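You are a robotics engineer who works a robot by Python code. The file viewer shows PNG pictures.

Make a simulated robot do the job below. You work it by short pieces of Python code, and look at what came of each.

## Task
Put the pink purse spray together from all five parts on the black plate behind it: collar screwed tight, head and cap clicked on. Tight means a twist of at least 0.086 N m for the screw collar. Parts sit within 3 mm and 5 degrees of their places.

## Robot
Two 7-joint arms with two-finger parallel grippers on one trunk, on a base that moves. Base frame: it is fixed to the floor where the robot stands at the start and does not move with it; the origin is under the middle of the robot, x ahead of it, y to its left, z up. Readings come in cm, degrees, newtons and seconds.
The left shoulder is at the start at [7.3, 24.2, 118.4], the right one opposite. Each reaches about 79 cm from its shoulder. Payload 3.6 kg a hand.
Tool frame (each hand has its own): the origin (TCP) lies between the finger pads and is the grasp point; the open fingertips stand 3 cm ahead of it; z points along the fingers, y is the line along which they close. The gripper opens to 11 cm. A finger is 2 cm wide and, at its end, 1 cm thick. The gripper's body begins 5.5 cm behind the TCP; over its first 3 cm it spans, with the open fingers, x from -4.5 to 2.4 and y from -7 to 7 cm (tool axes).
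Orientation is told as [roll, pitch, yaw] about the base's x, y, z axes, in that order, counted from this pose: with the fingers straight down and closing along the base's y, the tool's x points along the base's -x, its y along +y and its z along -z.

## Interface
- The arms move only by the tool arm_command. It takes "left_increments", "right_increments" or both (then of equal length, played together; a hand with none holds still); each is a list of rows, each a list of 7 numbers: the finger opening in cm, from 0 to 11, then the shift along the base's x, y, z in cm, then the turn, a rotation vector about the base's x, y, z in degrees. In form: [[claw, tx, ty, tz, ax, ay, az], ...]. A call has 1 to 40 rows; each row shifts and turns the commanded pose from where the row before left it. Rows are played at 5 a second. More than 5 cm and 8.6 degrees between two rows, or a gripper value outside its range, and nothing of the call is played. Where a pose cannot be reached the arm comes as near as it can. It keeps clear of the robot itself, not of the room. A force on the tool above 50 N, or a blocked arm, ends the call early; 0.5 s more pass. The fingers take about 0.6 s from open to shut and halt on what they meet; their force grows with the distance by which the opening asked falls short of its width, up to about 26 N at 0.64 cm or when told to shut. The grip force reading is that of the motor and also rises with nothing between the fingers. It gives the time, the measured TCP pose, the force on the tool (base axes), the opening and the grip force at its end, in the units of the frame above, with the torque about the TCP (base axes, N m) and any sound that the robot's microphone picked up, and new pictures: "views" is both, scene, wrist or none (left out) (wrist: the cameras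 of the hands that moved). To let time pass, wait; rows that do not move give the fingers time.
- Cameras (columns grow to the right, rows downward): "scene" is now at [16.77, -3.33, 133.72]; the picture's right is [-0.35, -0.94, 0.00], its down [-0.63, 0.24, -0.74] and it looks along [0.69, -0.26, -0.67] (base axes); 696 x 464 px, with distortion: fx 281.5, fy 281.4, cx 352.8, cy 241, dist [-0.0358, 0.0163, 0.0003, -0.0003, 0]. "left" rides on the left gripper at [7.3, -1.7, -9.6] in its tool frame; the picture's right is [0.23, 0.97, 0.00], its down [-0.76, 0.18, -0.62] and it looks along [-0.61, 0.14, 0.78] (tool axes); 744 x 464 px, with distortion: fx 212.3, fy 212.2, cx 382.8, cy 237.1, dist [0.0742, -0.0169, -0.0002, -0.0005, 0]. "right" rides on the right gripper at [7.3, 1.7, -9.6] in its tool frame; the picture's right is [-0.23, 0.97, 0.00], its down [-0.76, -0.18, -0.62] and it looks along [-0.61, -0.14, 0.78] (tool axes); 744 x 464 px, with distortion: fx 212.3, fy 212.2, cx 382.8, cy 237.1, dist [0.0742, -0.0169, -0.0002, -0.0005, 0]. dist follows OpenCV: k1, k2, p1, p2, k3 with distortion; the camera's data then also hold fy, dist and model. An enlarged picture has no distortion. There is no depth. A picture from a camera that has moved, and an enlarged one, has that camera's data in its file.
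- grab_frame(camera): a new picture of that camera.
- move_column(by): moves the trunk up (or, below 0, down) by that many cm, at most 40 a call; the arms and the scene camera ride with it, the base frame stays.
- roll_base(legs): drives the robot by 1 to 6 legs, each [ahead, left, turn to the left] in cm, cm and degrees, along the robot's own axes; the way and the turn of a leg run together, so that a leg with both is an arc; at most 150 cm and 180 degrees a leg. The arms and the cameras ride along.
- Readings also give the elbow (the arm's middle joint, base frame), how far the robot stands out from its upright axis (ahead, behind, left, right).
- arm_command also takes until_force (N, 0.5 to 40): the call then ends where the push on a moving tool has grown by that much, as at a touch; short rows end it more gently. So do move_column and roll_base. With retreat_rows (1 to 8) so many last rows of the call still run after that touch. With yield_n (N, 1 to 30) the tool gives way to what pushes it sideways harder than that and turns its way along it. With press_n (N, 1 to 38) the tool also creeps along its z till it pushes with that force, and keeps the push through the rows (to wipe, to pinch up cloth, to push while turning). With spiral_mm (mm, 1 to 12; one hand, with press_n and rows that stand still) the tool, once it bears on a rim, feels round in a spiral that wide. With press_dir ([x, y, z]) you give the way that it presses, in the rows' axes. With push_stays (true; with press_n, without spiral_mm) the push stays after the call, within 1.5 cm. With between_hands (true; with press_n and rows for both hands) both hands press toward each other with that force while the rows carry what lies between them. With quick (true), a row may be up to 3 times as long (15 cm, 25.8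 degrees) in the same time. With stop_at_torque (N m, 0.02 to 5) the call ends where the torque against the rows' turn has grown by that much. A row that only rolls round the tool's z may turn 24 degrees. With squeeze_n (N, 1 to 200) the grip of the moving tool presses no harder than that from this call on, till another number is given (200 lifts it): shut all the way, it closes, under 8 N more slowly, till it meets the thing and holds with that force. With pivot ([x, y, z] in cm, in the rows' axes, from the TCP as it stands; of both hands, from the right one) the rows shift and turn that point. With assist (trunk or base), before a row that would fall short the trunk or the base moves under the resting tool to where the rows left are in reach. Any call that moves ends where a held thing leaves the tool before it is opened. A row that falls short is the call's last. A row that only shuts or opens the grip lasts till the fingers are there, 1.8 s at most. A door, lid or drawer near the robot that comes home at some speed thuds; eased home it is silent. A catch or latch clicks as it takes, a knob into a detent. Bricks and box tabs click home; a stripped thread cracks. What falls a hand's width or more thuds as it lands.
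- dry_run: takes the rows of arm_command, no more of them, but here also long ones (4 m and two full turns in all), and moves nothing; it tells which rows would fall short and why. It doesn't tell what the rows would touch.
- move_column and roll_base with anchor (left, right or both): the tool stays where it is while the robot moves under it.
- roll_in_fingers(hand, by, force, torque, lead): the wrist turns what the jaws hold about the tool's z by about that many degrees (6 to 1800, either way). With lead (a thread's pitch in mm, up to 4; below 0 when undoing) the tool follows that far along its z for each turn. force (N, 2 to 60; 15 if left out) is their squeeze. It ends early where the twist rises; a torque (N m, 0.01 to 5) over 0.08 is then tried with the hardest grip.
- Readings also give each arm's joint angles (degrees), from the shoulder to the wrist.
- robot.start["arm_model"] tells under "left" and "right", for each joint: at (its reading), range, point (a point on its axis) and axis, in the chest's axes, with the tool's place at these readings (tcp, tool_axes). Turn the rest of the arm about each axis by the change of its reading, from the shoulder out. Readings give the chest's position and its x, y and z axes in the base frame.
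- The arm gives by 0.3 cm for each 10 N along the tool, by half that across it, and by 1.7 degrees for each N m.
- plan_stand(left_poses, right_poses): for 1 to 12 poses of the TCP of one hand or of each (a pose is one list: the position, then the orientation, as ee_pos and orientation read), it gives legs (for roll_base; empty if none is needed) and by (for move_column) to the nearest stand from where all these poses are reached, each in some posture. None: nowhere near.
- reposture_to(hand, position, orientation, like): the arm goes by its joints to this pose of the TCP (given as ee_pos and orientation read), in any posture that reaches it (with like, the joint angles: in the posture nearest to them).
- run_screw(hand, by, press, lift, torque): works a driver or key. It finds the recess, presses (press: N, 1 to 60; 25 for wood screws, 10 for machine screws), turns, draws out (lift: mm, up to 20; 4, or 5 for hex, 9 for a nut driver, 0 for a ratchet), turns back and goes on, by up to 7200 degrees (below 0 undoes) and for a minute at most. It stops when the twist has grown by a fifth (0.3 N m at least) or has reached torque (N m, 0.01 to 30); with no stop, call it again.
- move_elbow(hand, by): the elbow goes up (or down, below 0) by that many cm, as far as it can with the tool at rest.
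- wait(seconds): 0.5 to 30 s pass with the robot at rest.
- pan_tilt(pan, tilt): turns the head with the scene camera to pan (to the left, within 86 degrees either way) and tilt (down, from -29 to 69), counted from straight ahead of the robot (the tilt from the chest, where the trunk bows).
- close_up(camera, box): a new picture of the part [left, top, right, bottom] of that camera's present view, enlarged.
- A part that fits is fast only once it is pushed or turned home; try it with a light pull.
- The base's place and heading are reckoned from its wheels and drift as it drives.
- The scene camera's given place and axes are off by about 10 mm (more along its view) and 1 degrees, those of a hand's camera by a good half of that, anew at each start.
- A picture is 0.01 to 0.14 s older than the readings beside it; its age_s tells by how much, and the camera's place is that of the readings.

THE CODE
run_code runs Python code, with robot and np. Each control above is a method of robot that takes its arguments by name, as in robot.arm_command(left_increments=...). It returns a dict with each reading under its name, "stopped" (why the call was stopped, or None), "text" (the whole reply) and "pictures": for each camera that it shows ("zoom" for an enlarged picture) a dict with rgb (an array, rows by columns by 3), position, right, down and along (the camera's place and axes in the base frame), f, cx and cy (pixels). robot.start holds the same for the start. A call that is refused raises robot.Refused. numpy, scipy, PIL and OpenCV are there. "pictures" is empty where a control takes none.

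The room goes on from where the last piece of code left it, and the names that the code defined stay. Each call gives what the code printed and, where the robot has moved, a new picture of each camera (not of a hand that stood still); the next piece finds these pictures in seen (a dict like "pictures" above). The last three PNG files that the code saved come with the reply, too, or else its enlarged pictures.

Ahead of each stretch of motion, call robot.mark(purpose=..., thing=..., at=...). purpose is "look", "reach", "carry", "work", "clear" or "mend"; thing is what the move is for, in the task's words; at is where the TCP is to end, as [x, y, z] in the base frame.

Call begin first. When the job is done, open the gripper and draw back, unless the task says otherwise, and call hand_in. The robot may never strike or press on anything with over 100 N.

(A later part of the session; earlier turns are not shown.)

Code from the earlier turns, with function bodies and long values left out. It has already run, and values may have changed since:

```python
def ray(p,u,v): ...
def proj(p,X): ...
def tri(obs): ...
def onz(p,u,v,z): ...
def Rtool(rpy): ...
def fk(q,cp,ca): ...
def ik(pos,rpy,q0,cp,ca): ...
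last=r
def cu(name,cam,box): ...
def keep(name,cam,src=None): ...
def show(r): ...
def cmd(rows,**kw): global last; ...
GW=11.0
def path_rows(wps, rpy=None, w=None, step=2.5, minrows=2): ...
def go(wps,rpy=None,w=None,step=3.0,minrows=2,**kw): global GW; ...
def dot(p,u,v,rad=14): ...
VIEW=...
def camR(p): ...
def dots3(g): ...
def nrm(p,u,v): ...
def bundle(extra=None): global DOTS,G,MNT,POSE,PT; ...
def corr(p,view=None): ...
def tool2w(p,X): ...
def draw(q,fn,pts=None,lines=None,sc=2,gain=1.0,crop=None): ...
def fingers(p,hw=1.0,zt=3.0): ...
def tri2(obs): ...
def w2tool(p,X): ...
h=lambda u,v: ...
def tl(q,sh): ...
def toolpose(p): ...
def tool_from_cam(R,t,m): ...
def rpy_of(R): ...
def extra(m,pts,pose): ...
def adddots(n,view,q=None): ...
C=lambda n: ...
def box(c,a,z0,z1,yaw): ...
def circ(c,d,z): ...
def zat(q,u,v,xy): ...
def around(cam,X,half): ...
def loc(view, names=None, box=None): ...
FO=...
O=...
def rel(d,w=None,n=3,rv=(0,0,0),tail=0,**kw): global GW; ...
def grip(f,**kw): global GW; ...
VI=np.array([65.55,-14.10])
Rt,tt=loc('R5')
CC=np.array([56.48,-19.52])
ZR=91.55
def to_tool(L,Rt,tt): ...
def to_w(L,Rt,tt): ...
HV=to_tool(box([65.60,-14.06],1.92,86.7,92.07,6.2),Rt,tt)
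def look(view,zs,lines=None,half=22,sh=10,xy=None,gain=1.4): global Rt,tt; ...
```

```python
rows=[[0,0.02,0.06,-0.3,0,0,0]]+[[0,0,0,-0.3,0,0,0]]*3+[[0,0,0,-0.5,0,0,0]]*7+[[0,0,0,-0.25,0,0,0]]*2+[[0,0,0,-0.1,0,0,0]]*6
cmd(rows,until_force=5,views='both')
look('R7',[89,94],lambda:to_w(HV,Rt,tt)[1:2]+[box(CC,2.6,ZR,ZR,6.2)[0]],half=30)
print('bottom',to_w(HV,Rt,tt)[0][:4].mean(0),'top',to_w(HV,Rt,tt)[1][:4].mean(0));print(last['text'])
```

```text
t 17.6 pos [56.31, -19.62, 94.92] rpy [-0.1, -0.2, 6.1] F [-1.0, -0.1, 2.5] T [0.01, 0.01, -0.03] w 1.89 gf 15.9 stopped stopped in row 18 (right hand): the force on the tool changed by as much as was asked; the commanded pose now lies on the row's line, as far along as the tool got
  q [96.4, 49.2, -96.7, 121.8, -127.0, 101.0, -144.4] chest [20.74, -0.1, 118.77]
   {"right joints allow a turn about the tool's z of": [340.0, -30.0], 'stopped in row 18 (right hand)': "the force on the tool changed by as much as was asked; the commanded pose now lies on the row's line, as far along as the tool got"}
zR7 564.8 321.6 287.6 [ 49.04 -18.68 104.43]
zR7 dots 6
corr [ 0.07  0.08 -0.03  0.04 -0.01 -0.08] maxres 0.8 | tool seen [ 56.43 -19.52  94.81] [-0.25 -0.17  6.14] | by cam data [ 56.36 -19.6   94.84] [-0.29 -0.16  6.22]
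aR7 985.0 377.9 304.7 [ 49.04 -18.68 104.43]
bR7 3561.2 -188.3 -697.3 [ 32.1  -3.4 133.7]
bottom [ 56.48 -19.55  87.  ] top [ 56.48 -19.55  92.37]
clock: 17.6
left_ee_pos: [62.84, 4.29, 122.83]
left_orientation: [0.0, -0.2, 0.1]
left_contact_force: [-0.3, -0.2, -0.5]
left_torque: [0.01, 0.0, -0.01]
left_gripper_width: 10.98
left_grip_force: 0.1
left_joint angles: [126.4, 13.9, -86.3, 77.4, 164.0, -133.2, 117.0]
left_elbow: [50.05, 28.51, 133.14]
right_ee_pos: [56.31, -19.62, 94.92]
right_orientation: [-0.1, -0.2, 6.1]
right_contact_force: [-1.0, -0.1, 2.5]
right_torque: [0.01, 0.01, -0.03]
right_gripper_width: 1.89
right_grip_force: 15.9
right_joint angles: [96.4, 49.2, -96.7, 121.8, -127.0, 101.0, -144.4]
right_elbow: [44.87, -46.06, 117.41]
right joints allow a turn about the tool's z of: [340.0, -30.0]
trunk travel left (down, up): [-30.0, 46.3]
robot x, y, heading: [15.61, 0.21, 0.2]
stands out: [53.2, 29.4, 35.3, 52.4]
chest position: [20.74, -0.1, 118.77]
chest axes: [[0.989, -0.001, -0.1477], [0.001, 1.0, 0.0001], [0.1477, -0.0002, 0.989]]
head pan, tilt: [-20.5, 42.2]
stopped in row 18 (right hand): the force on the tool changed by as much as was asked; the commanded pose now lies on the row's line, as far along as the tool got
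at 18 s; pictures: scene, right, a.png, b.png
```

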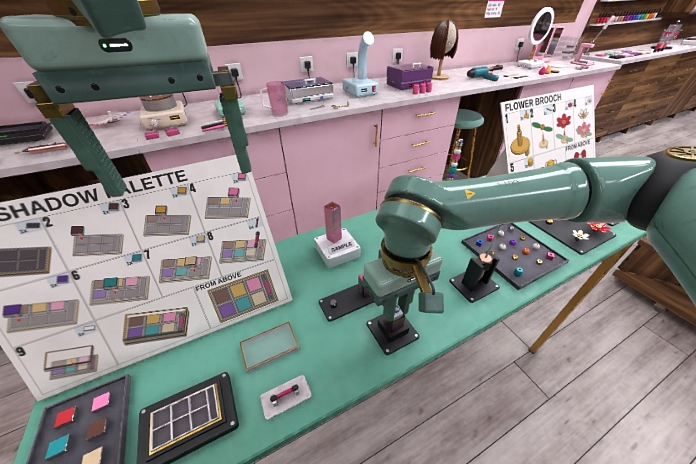

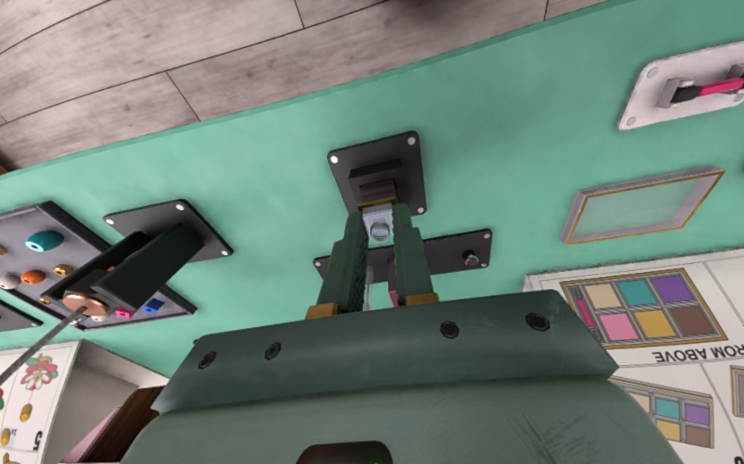

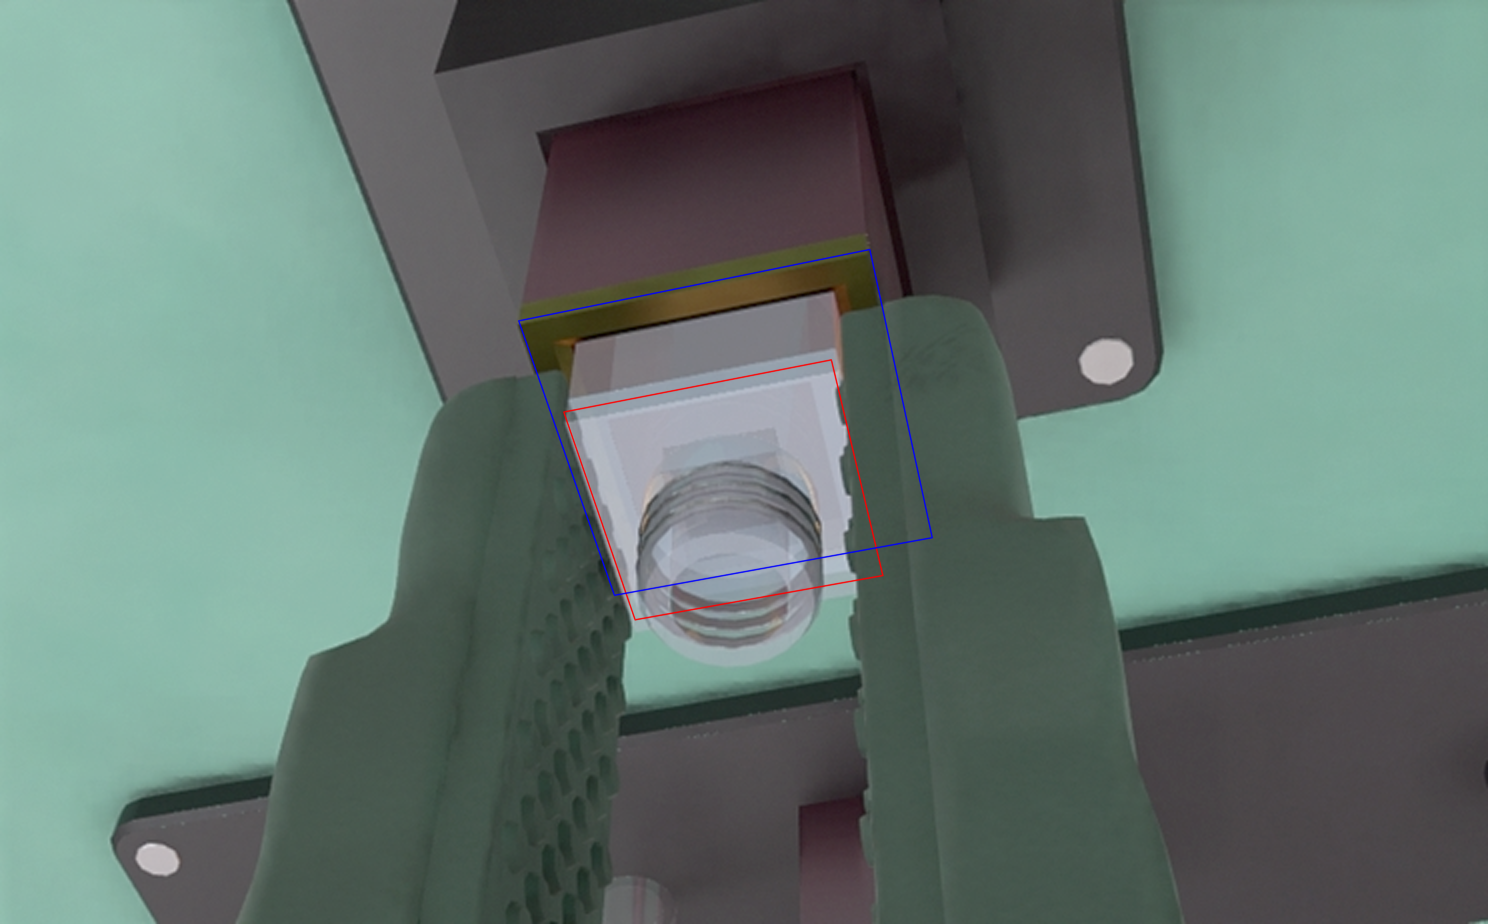

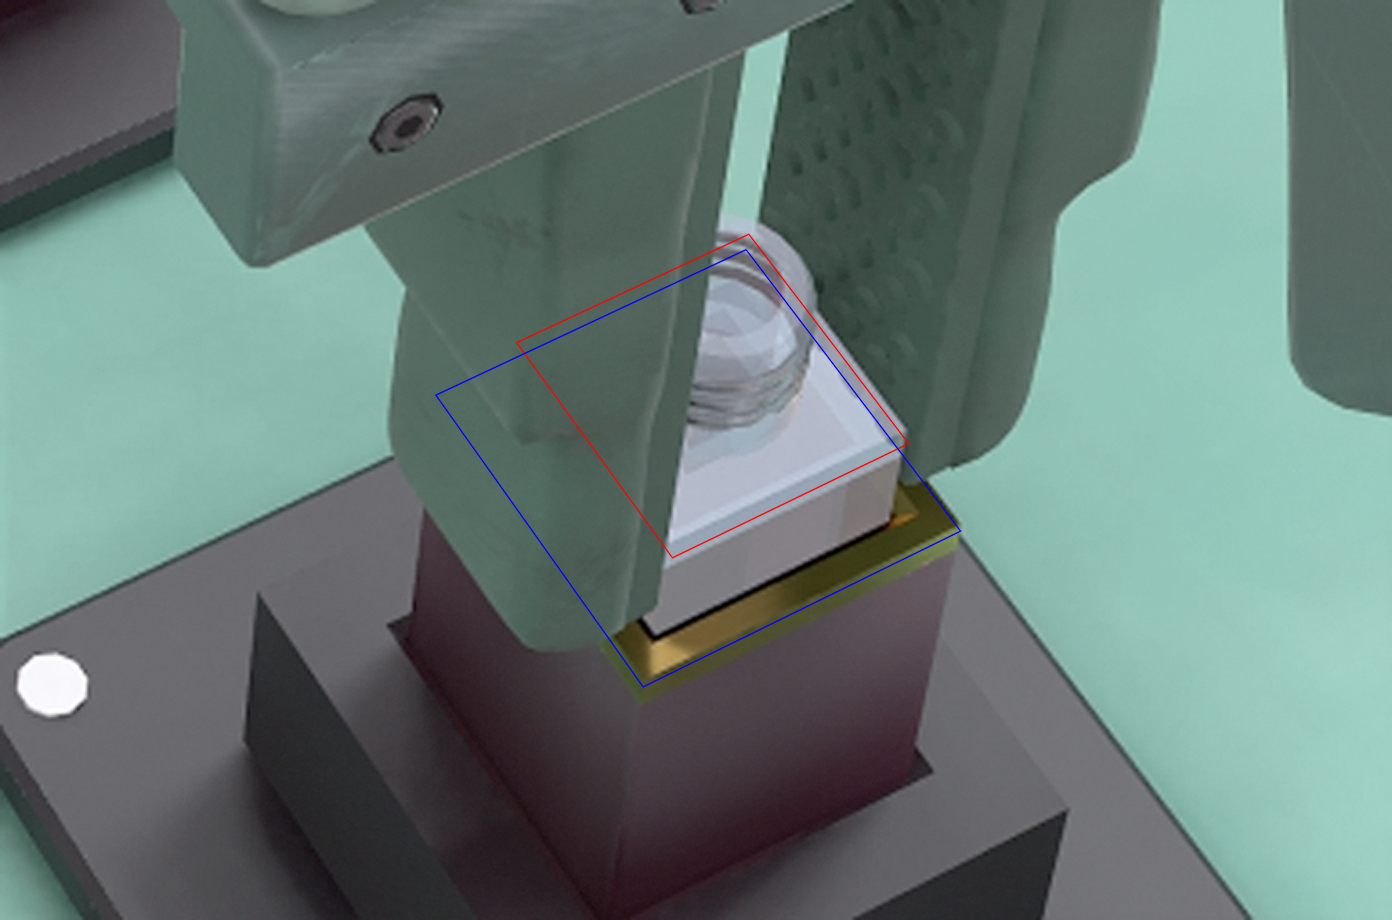

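```python
PU=PT['pumptop'][:2].copy()
robot.mark(purpose="clear",thing="glass vial",at=[56.4,-19.55,99])
rel([0,0,0],w=2.8,n=1)
robot.mark(purpose="reach",thing="pump",at=[PU[0],PU[1],96.4])
go([[56.4,-19.6,99.3],[PU[0]-0.6,PU[1]+0.15,99.5],[PU[0],PU[1],98.2]],rpy=[0,0,0],w=2.2,step=2.5,views='both')
def pumpm(c,dz=0): return [circ(c,1.25,93.3+dz),circ(c,0.7,93.97+dz),np.array([[*c,87.0+dz],[*c,94.8+dz]])]
look('R8',[87,96],lambda:pumpm(PU),xy=PU)
```

```text
t 18.1 pos [56.31, -19.58, 94.64] rpy [-0.1, -0.1, 6.1] F [-0.4, -0.3, 0.3] T [-0.02, -0.01, 0.01] w 2.8 gf 0.0 stopped None
  q [96.4, 49.2, -96.7, 121.9, -127.0, 101.0, -144.3] chest [20.76, -0.1, 118.77]
   {'left_mean force': [0.11, 0.0, -0.05], 'right_mean force': [-0.47, 0.04, 0.46], "right joints allow a turn about the tool's z of": [340.0, -30.0]}
t 20.6 pos [66.98, -22.22, 98.27] rpy [-0.2, 0.0, 0.0] F [-0.1, -0.3, -0.6] T [0.04, -0.04, -0.03] w 2.2 gf 0.0 stopped None
  q [101.8, 43.0, -96.5, 96.6, -120.6, 103.5, -159.1] chest [20.76, -0.11, 118.77]
   {"right joints allow a turn about the tool's z of": [350.0, -10.0]}
zR8 474.5 284.9 498.7 [ 59.75 -20.53 107.9 ]
zR8 dots 6
corr [ 0.01  0.03  0.01 -0.02 -0.01  0.  ] maxres 0.4 | tool seen [ 66.91 -22.18  98.3 ] [-0.21 -0.    0.08] | by cam data [ 66.91 -22.21  98.29] [-0.19  0.    0.08]
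aR8 1032.4 385.5 418.6 [ 59.75 -20.53 107.9 ]
bR8 2581.1 66.1 -27.6 [ 32.13  -3.41 133.7 ]
at 21 s; pictures: scene, right, a.png, b.png
```

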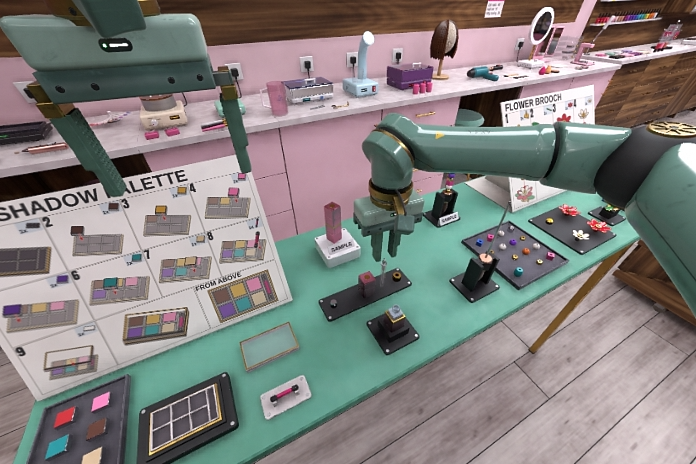

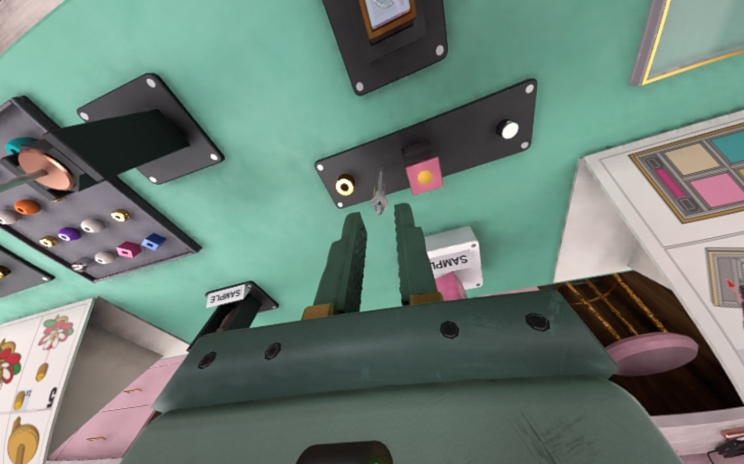

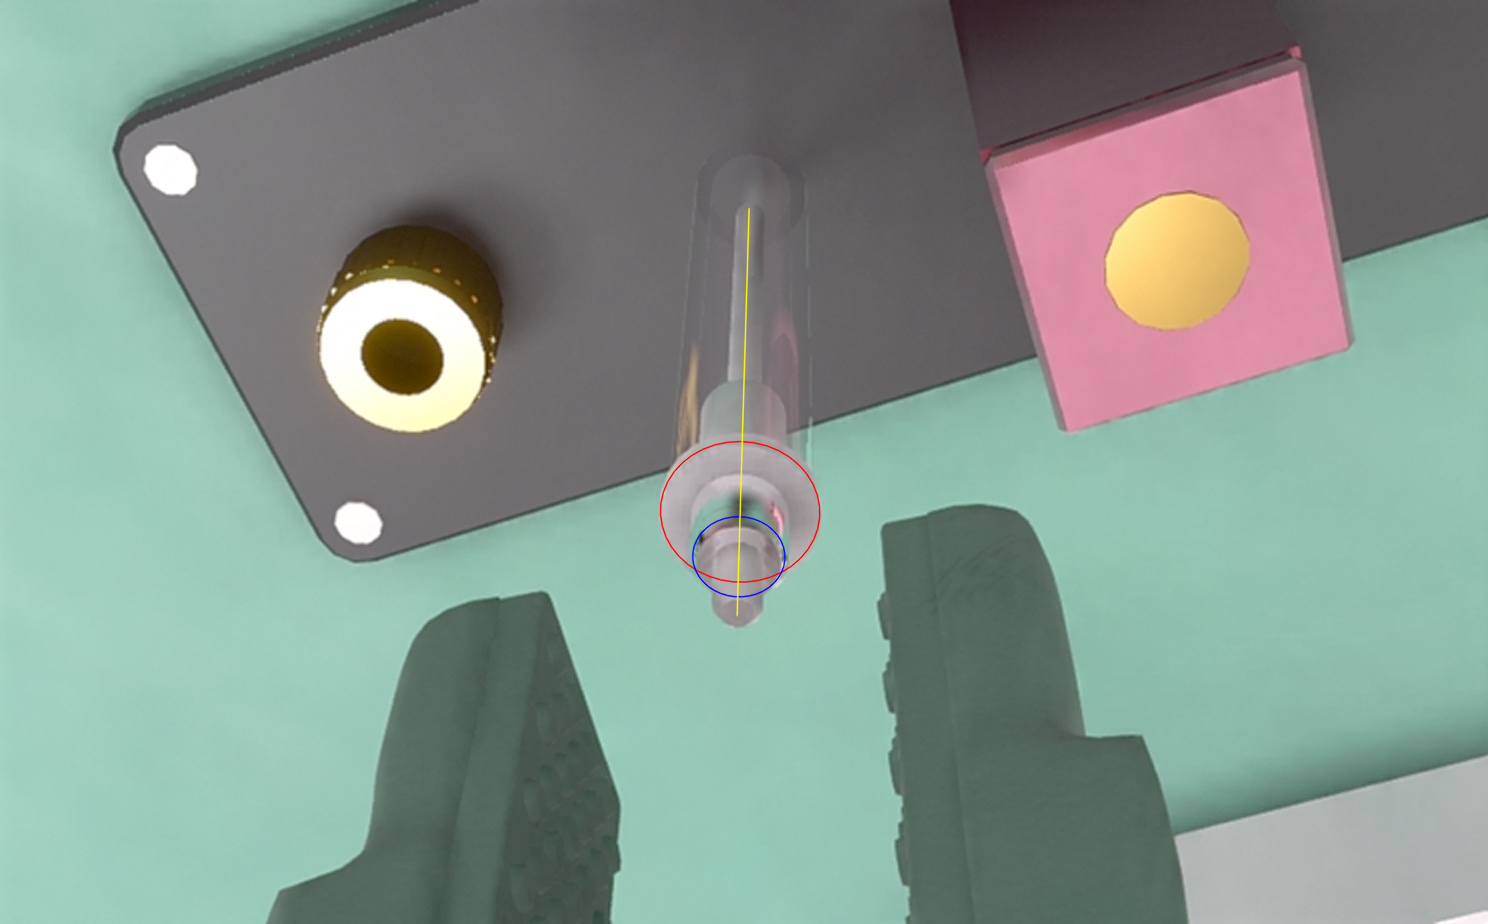

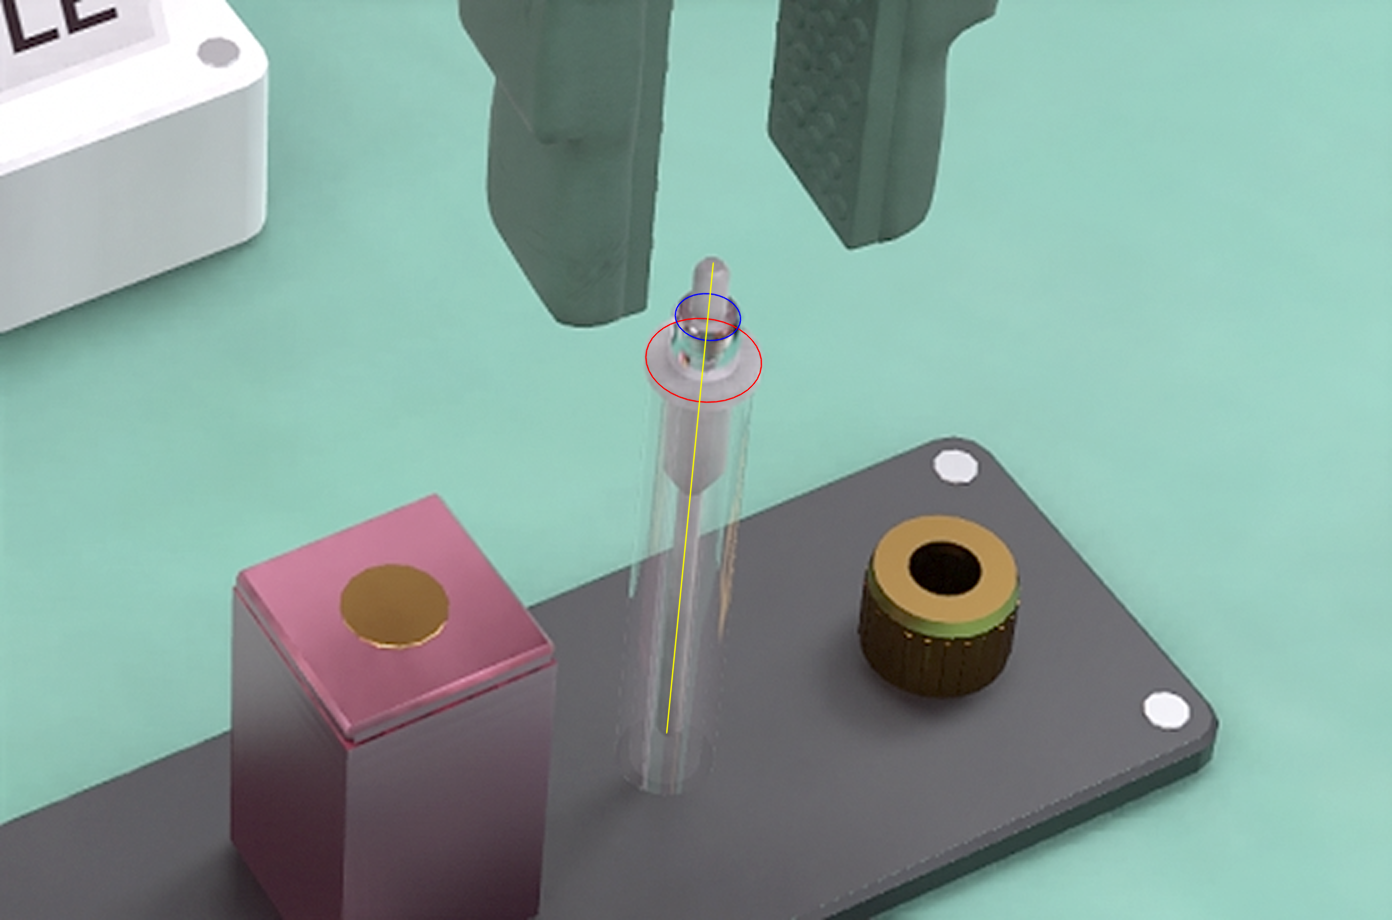

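```python
rel([-0.14,-0.05,-1.88],w=1.7,n=4,views='both')
look('R9',[90,96],lambda:pumpm(PU),xy=PU)
```

```text
t 21.8 pos [66.78, -22.26, 96.37] rpy [-0.2, 0.0, 0.0] F [0.1, -0.6, -0.9] T [0.01, 0.01, 0.0] w 1.7 gf 0.0 stopped None
  q [99.6, 43.1, -96.9, 96.7, -121.4, 101.2, -157.9] chest [20.77, -0.1, 118.77]
   {"right joints allow a turn about the tool's z of": [350.0, -20.0]}
zR9 453.1 282.4 476.2 [ 59.58 -20.53 106.02]
zR9 dots 6
corr [ 0.02 -0.    0.   -0.   -0.01 -0.05] maxres 0.5 | tool seen [ 66.76 -22.22  96.42] [-0.25 -0.04  0.08] | by cam data [ 66.74 -22.21  96.41] [-0.25 -0.03  0.13]
aR9 1082.4 383.8 314.7 [ 59.58 -20.53 106.02]
bR9 3152.3 -1.9 -33.7 [ 32.14  -3.41 133.7 ]
at 22 s; pictures: scene, right, a.png, b.png
```

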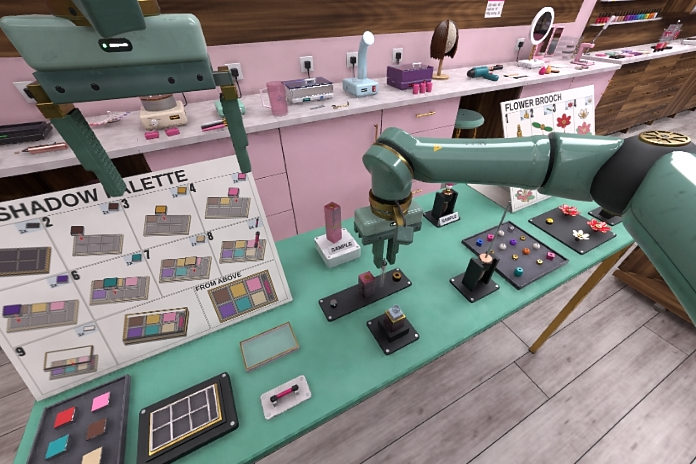

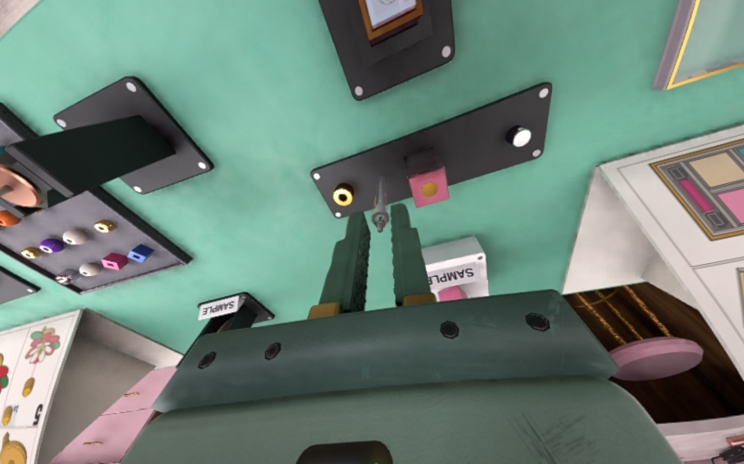

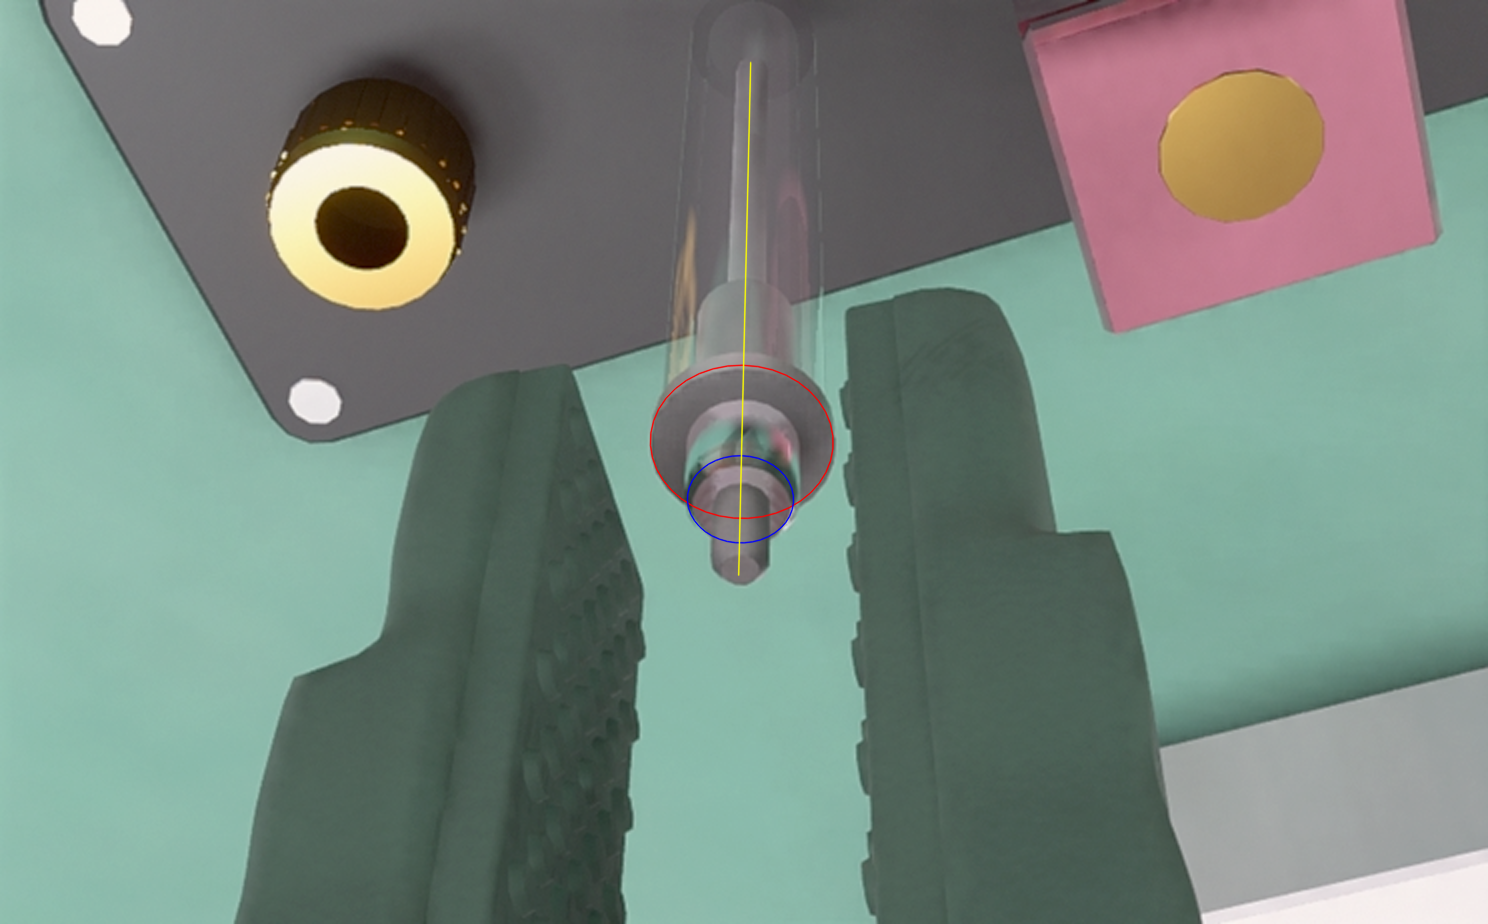

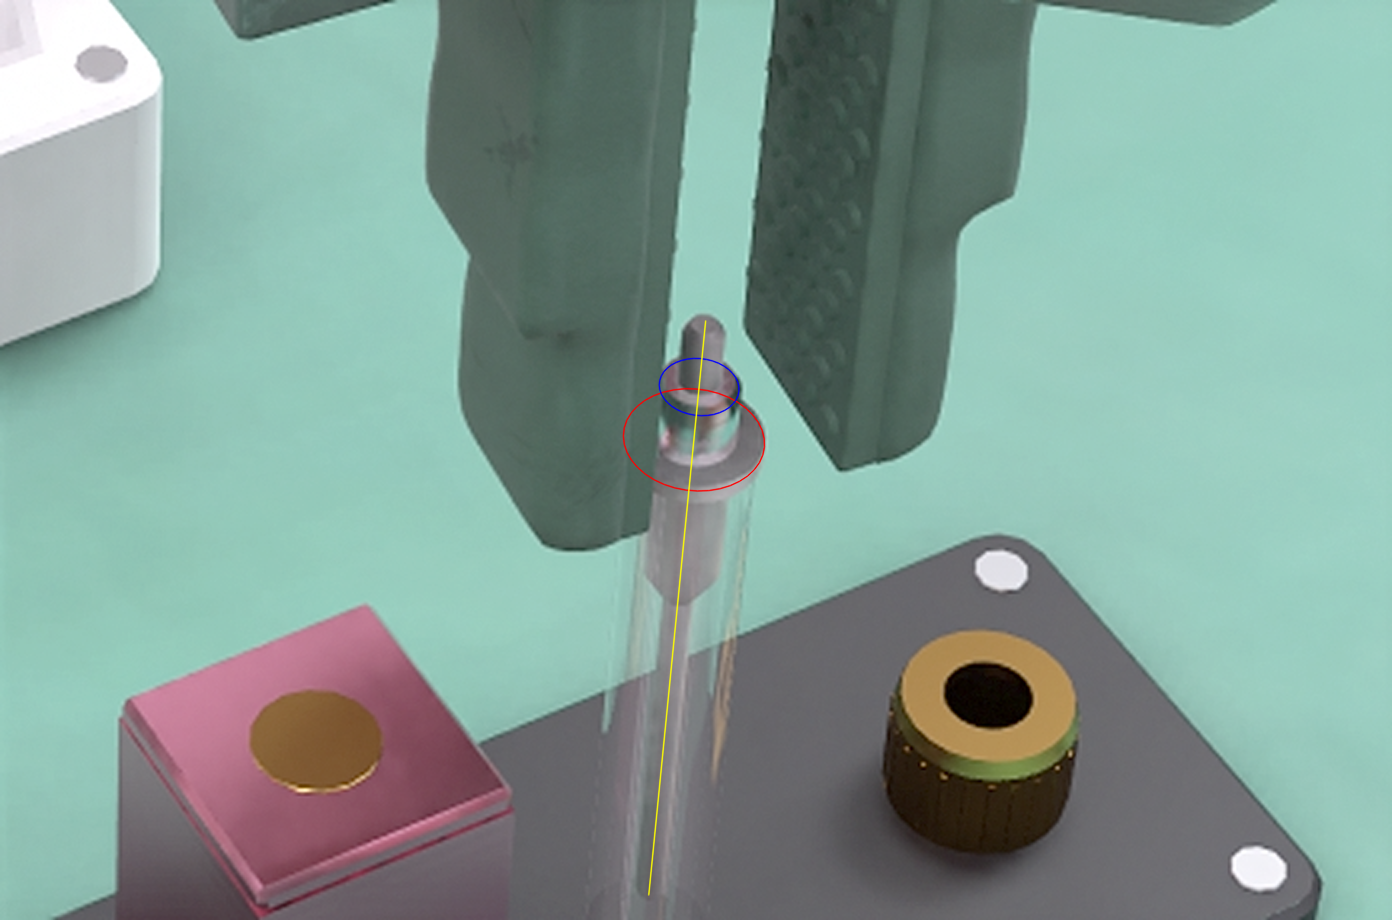

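```python
O+=[('aR9','collar',*h(361.5,227.5),0.7),('bR9','collar',*h(988.5,695),0.7),('aR8','collar',*h(402,356.5),0.7),('aR9','cap',*h(1241,146),0.7),('bR9','cap',*h(316,740),0.7)]
FO+=[('aR9','R9',1,1,*h(845,306)),('aR9','R9',1,-1,*h(571,364)),('aR9','R9',-1,-1,*h(644,590)),('bR9','R9',1,1,*h(648,532)),('bR9','R9',1,-1,*h(840,472)),('bR9','R9',-1,-1,*h(743,328))]
grip(10,views='both')
look('R10',[90,96],lambda:pumpm(PU),xy=PU)
```

```text
t 22.7 pos [66.81, -22.26, 96.35] rpy [-0.2, 0.1, -0.1] F [0.3, 0.3, 0.8] T [0.0, 0.0, -0.05] w 0.63 gf 22.4 stopped None
  q [99.6, 43.0, -96.9, 96.5, -121.3, 101.3, -158.0] chest [20.76, -0.1, 118.77]
   {'left_mean force': [0.13, 0.13, -0.16], 'right_mean force': [-0.16, -0.15, 0.33], "right joints allow a turn about the tool's z of": [350.0, -20.0]}
zR10 453.1 283.4 476.2 [ 59.63 -20.52 106.02]
zR10 dots 6
corr [ 0.01 -0.    0.01 -0.01 -0.01 -0.05] maxres 0.5 | tool seen [ 66.79 -22.22  96.41] [-0.25  0.06  0.05] | by cam data [ 66.77 -22.2   96.4 ] [-0.24  0.07  0.1 ]
aR10 1082.4 388.6 314.7 [ 59.63 -20.52 106.02]
bR10 3152.3 -1.9 -33.7 [ 32.13  -3.4  133.7 ]
at 23 s; pictures: scene, right, a.png, b.png
```

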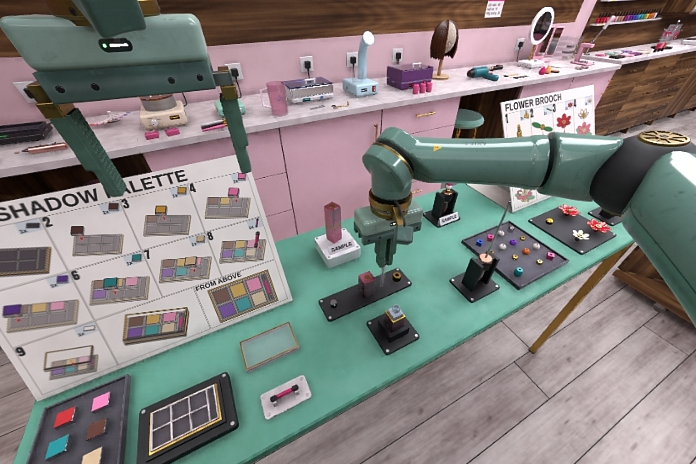

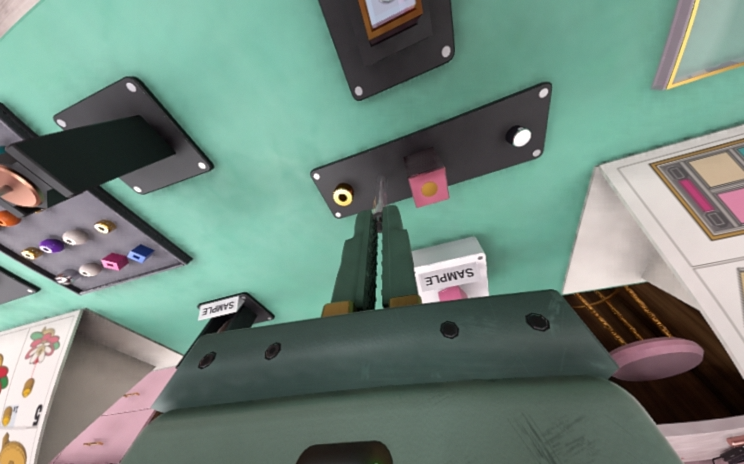

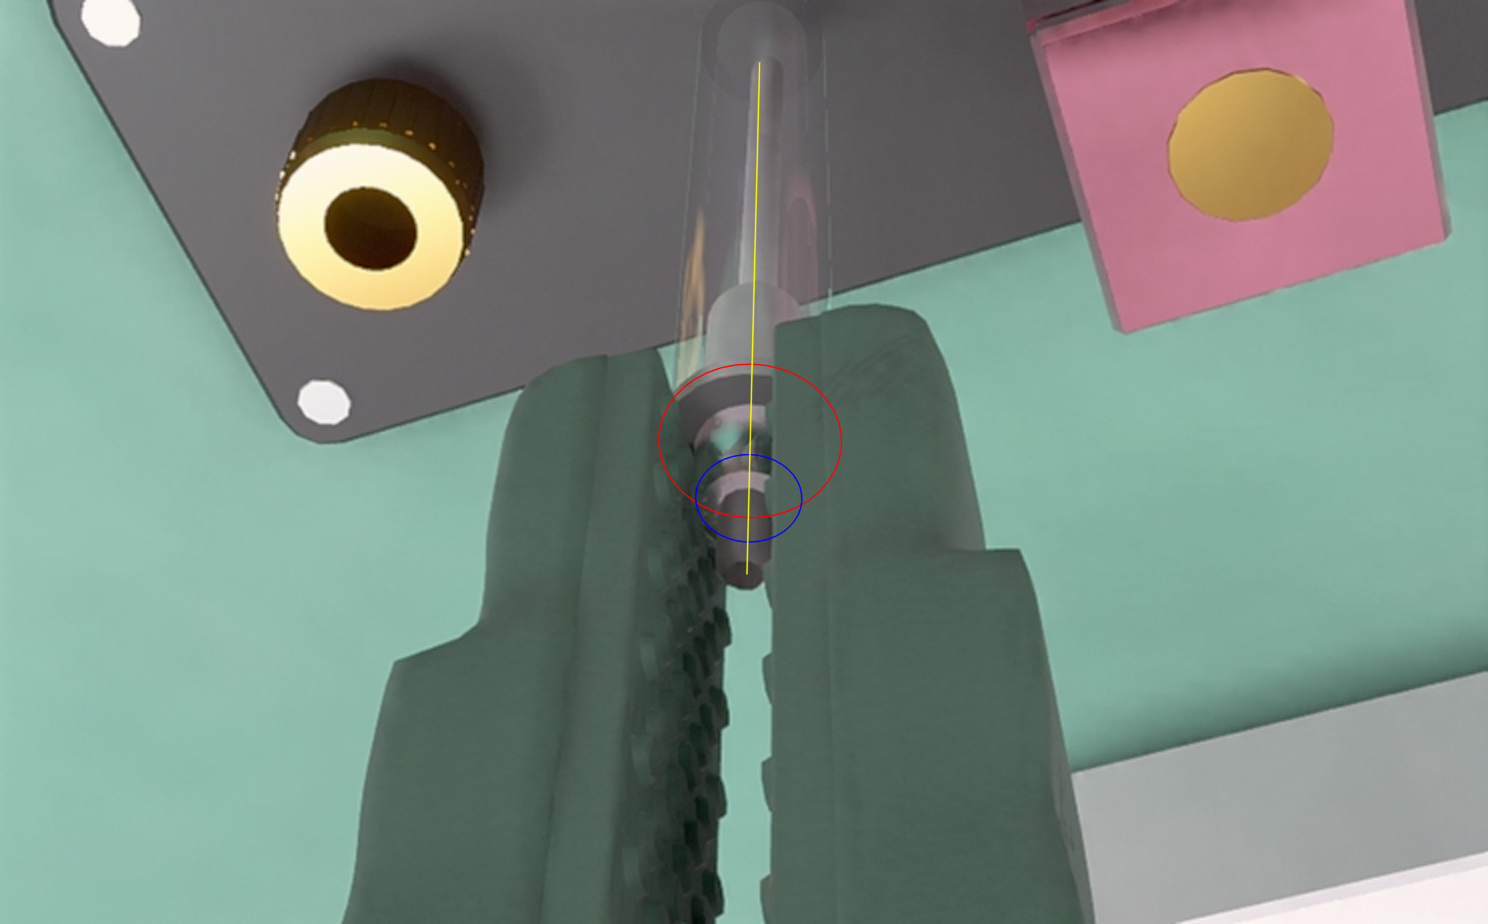

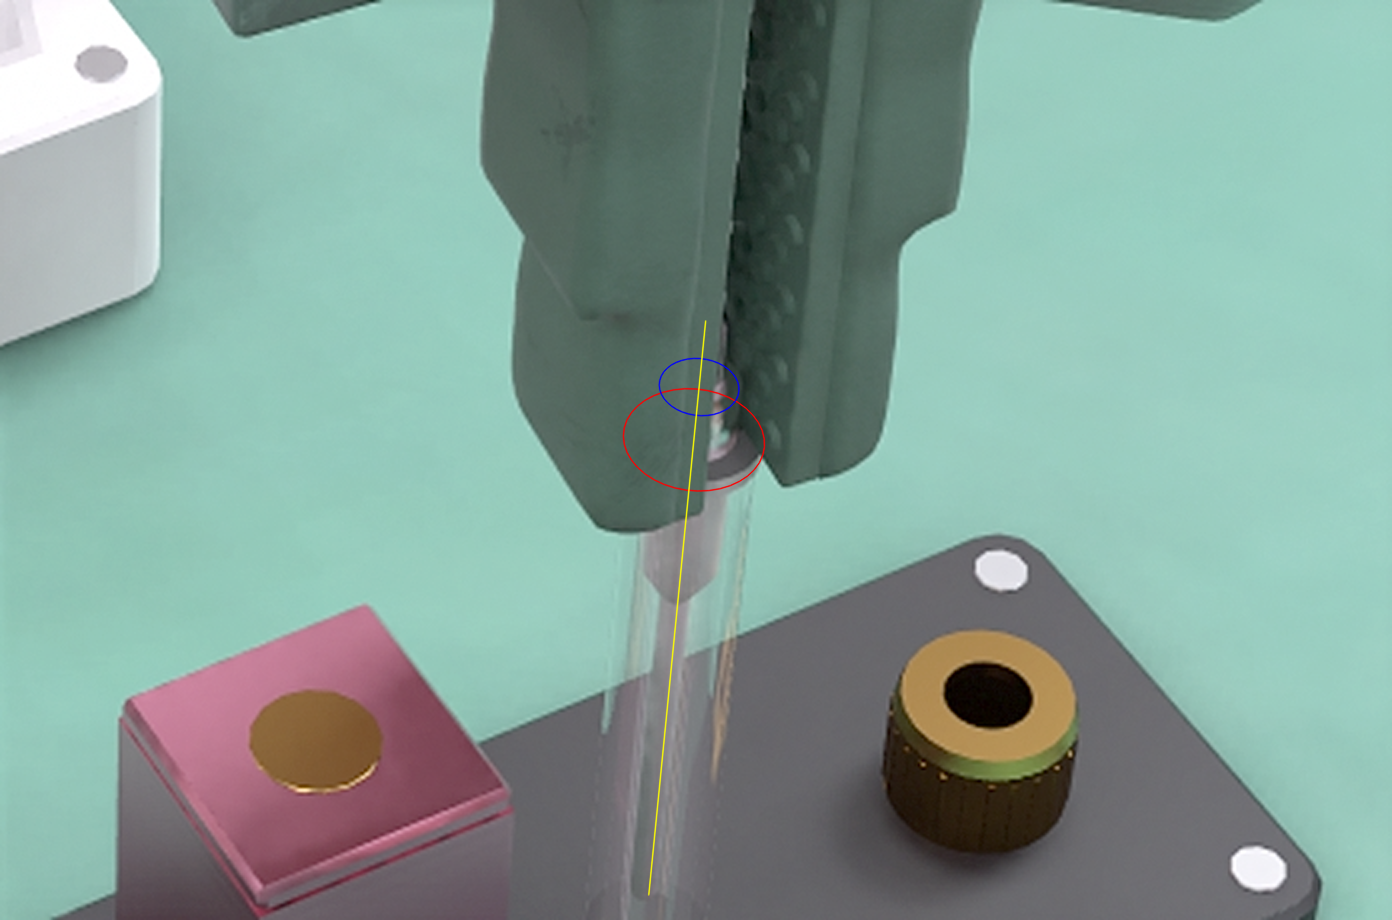

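```python
HP=to_tool(pumpm(PU),Rt,tt)
robot.mark(purpose="carry",thing="pump into the vial",at=[56.48,-19.52,96.7])
r=cmd([[0,0,0,0.25,0,0,0]]+[[0,0,0,0.5,0,0,0]]*13,until_force=6)
if r['stopped'] is None:
    p=np.array(r['right_ee_pos'])
    go([p+[-0.1,0,1.4],[57.2,-19.7,104.8],[56.5,-19.52,103.6]],step=2.2,views='both')
look('R11',[92,101],lambda:to_w(HP,Rt,tt)+[circ(CC,1.25,93.4),circ(CC,0.85,93.4)])
print(to_w(HP,Rt,tt)[2])
```

```text
t 26.0 pos [66.75, -22.23, 103.22] rpy [-0.2, 0.1, -0.1] F [0.1, -0.7, -0.1] T [0.01, -0.02, 0.02] w 0.63 gf 22.1 stopped None
  q [108.1, 43.1, -96.4, 96.4, -118.0, 108.9, -162.1] chest [20.77, -0.11, 118.77]
   {"right joints allow a turn about the tool's z of": [360.0, -10.0]}
t 28.1 pos [56.38, -19.53, 103.64] rpy [-0.2, 0.0, -0.1] F [0.5, 0.9, -0.6] T [0.03, -0.03, -0.01] w 0.63 gf 21.9 stopped None
  q [106.9, 49.3, -91.5, 121.7, -119.2, 111.6, -144.0] chest [20.75, -0.11, 118.78]
   {"right joints allow a turn about the tool's z of": [340.0, -30.0]}
zR11 622.5 305.8 385.9 [ 49.23 -17.86 113.1 ]
zR11 dots 7
corr [ 0.06  0.06  0.1   0.01 -0.05  0.04] maxres 1.0 | tool seen [ 56.44 -19.48 103.58] [-0.24  0.05  0.06] | by cam data [ 56.37 -19.55 103.48] [-0.25  0.1   0.03]
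aR11 1041.8 378.2 413.1 [ 49.23 -17.86 113.1 ]
bR11 2381.6 -35.7 -237.2 [ 32.12  -3.41 133.71]
[[ 56.43 -19.49  94.17]
 [ 56.43 -19.49 101.97]]
at 28 s; pictures: scene, right, a.png, b.png
```

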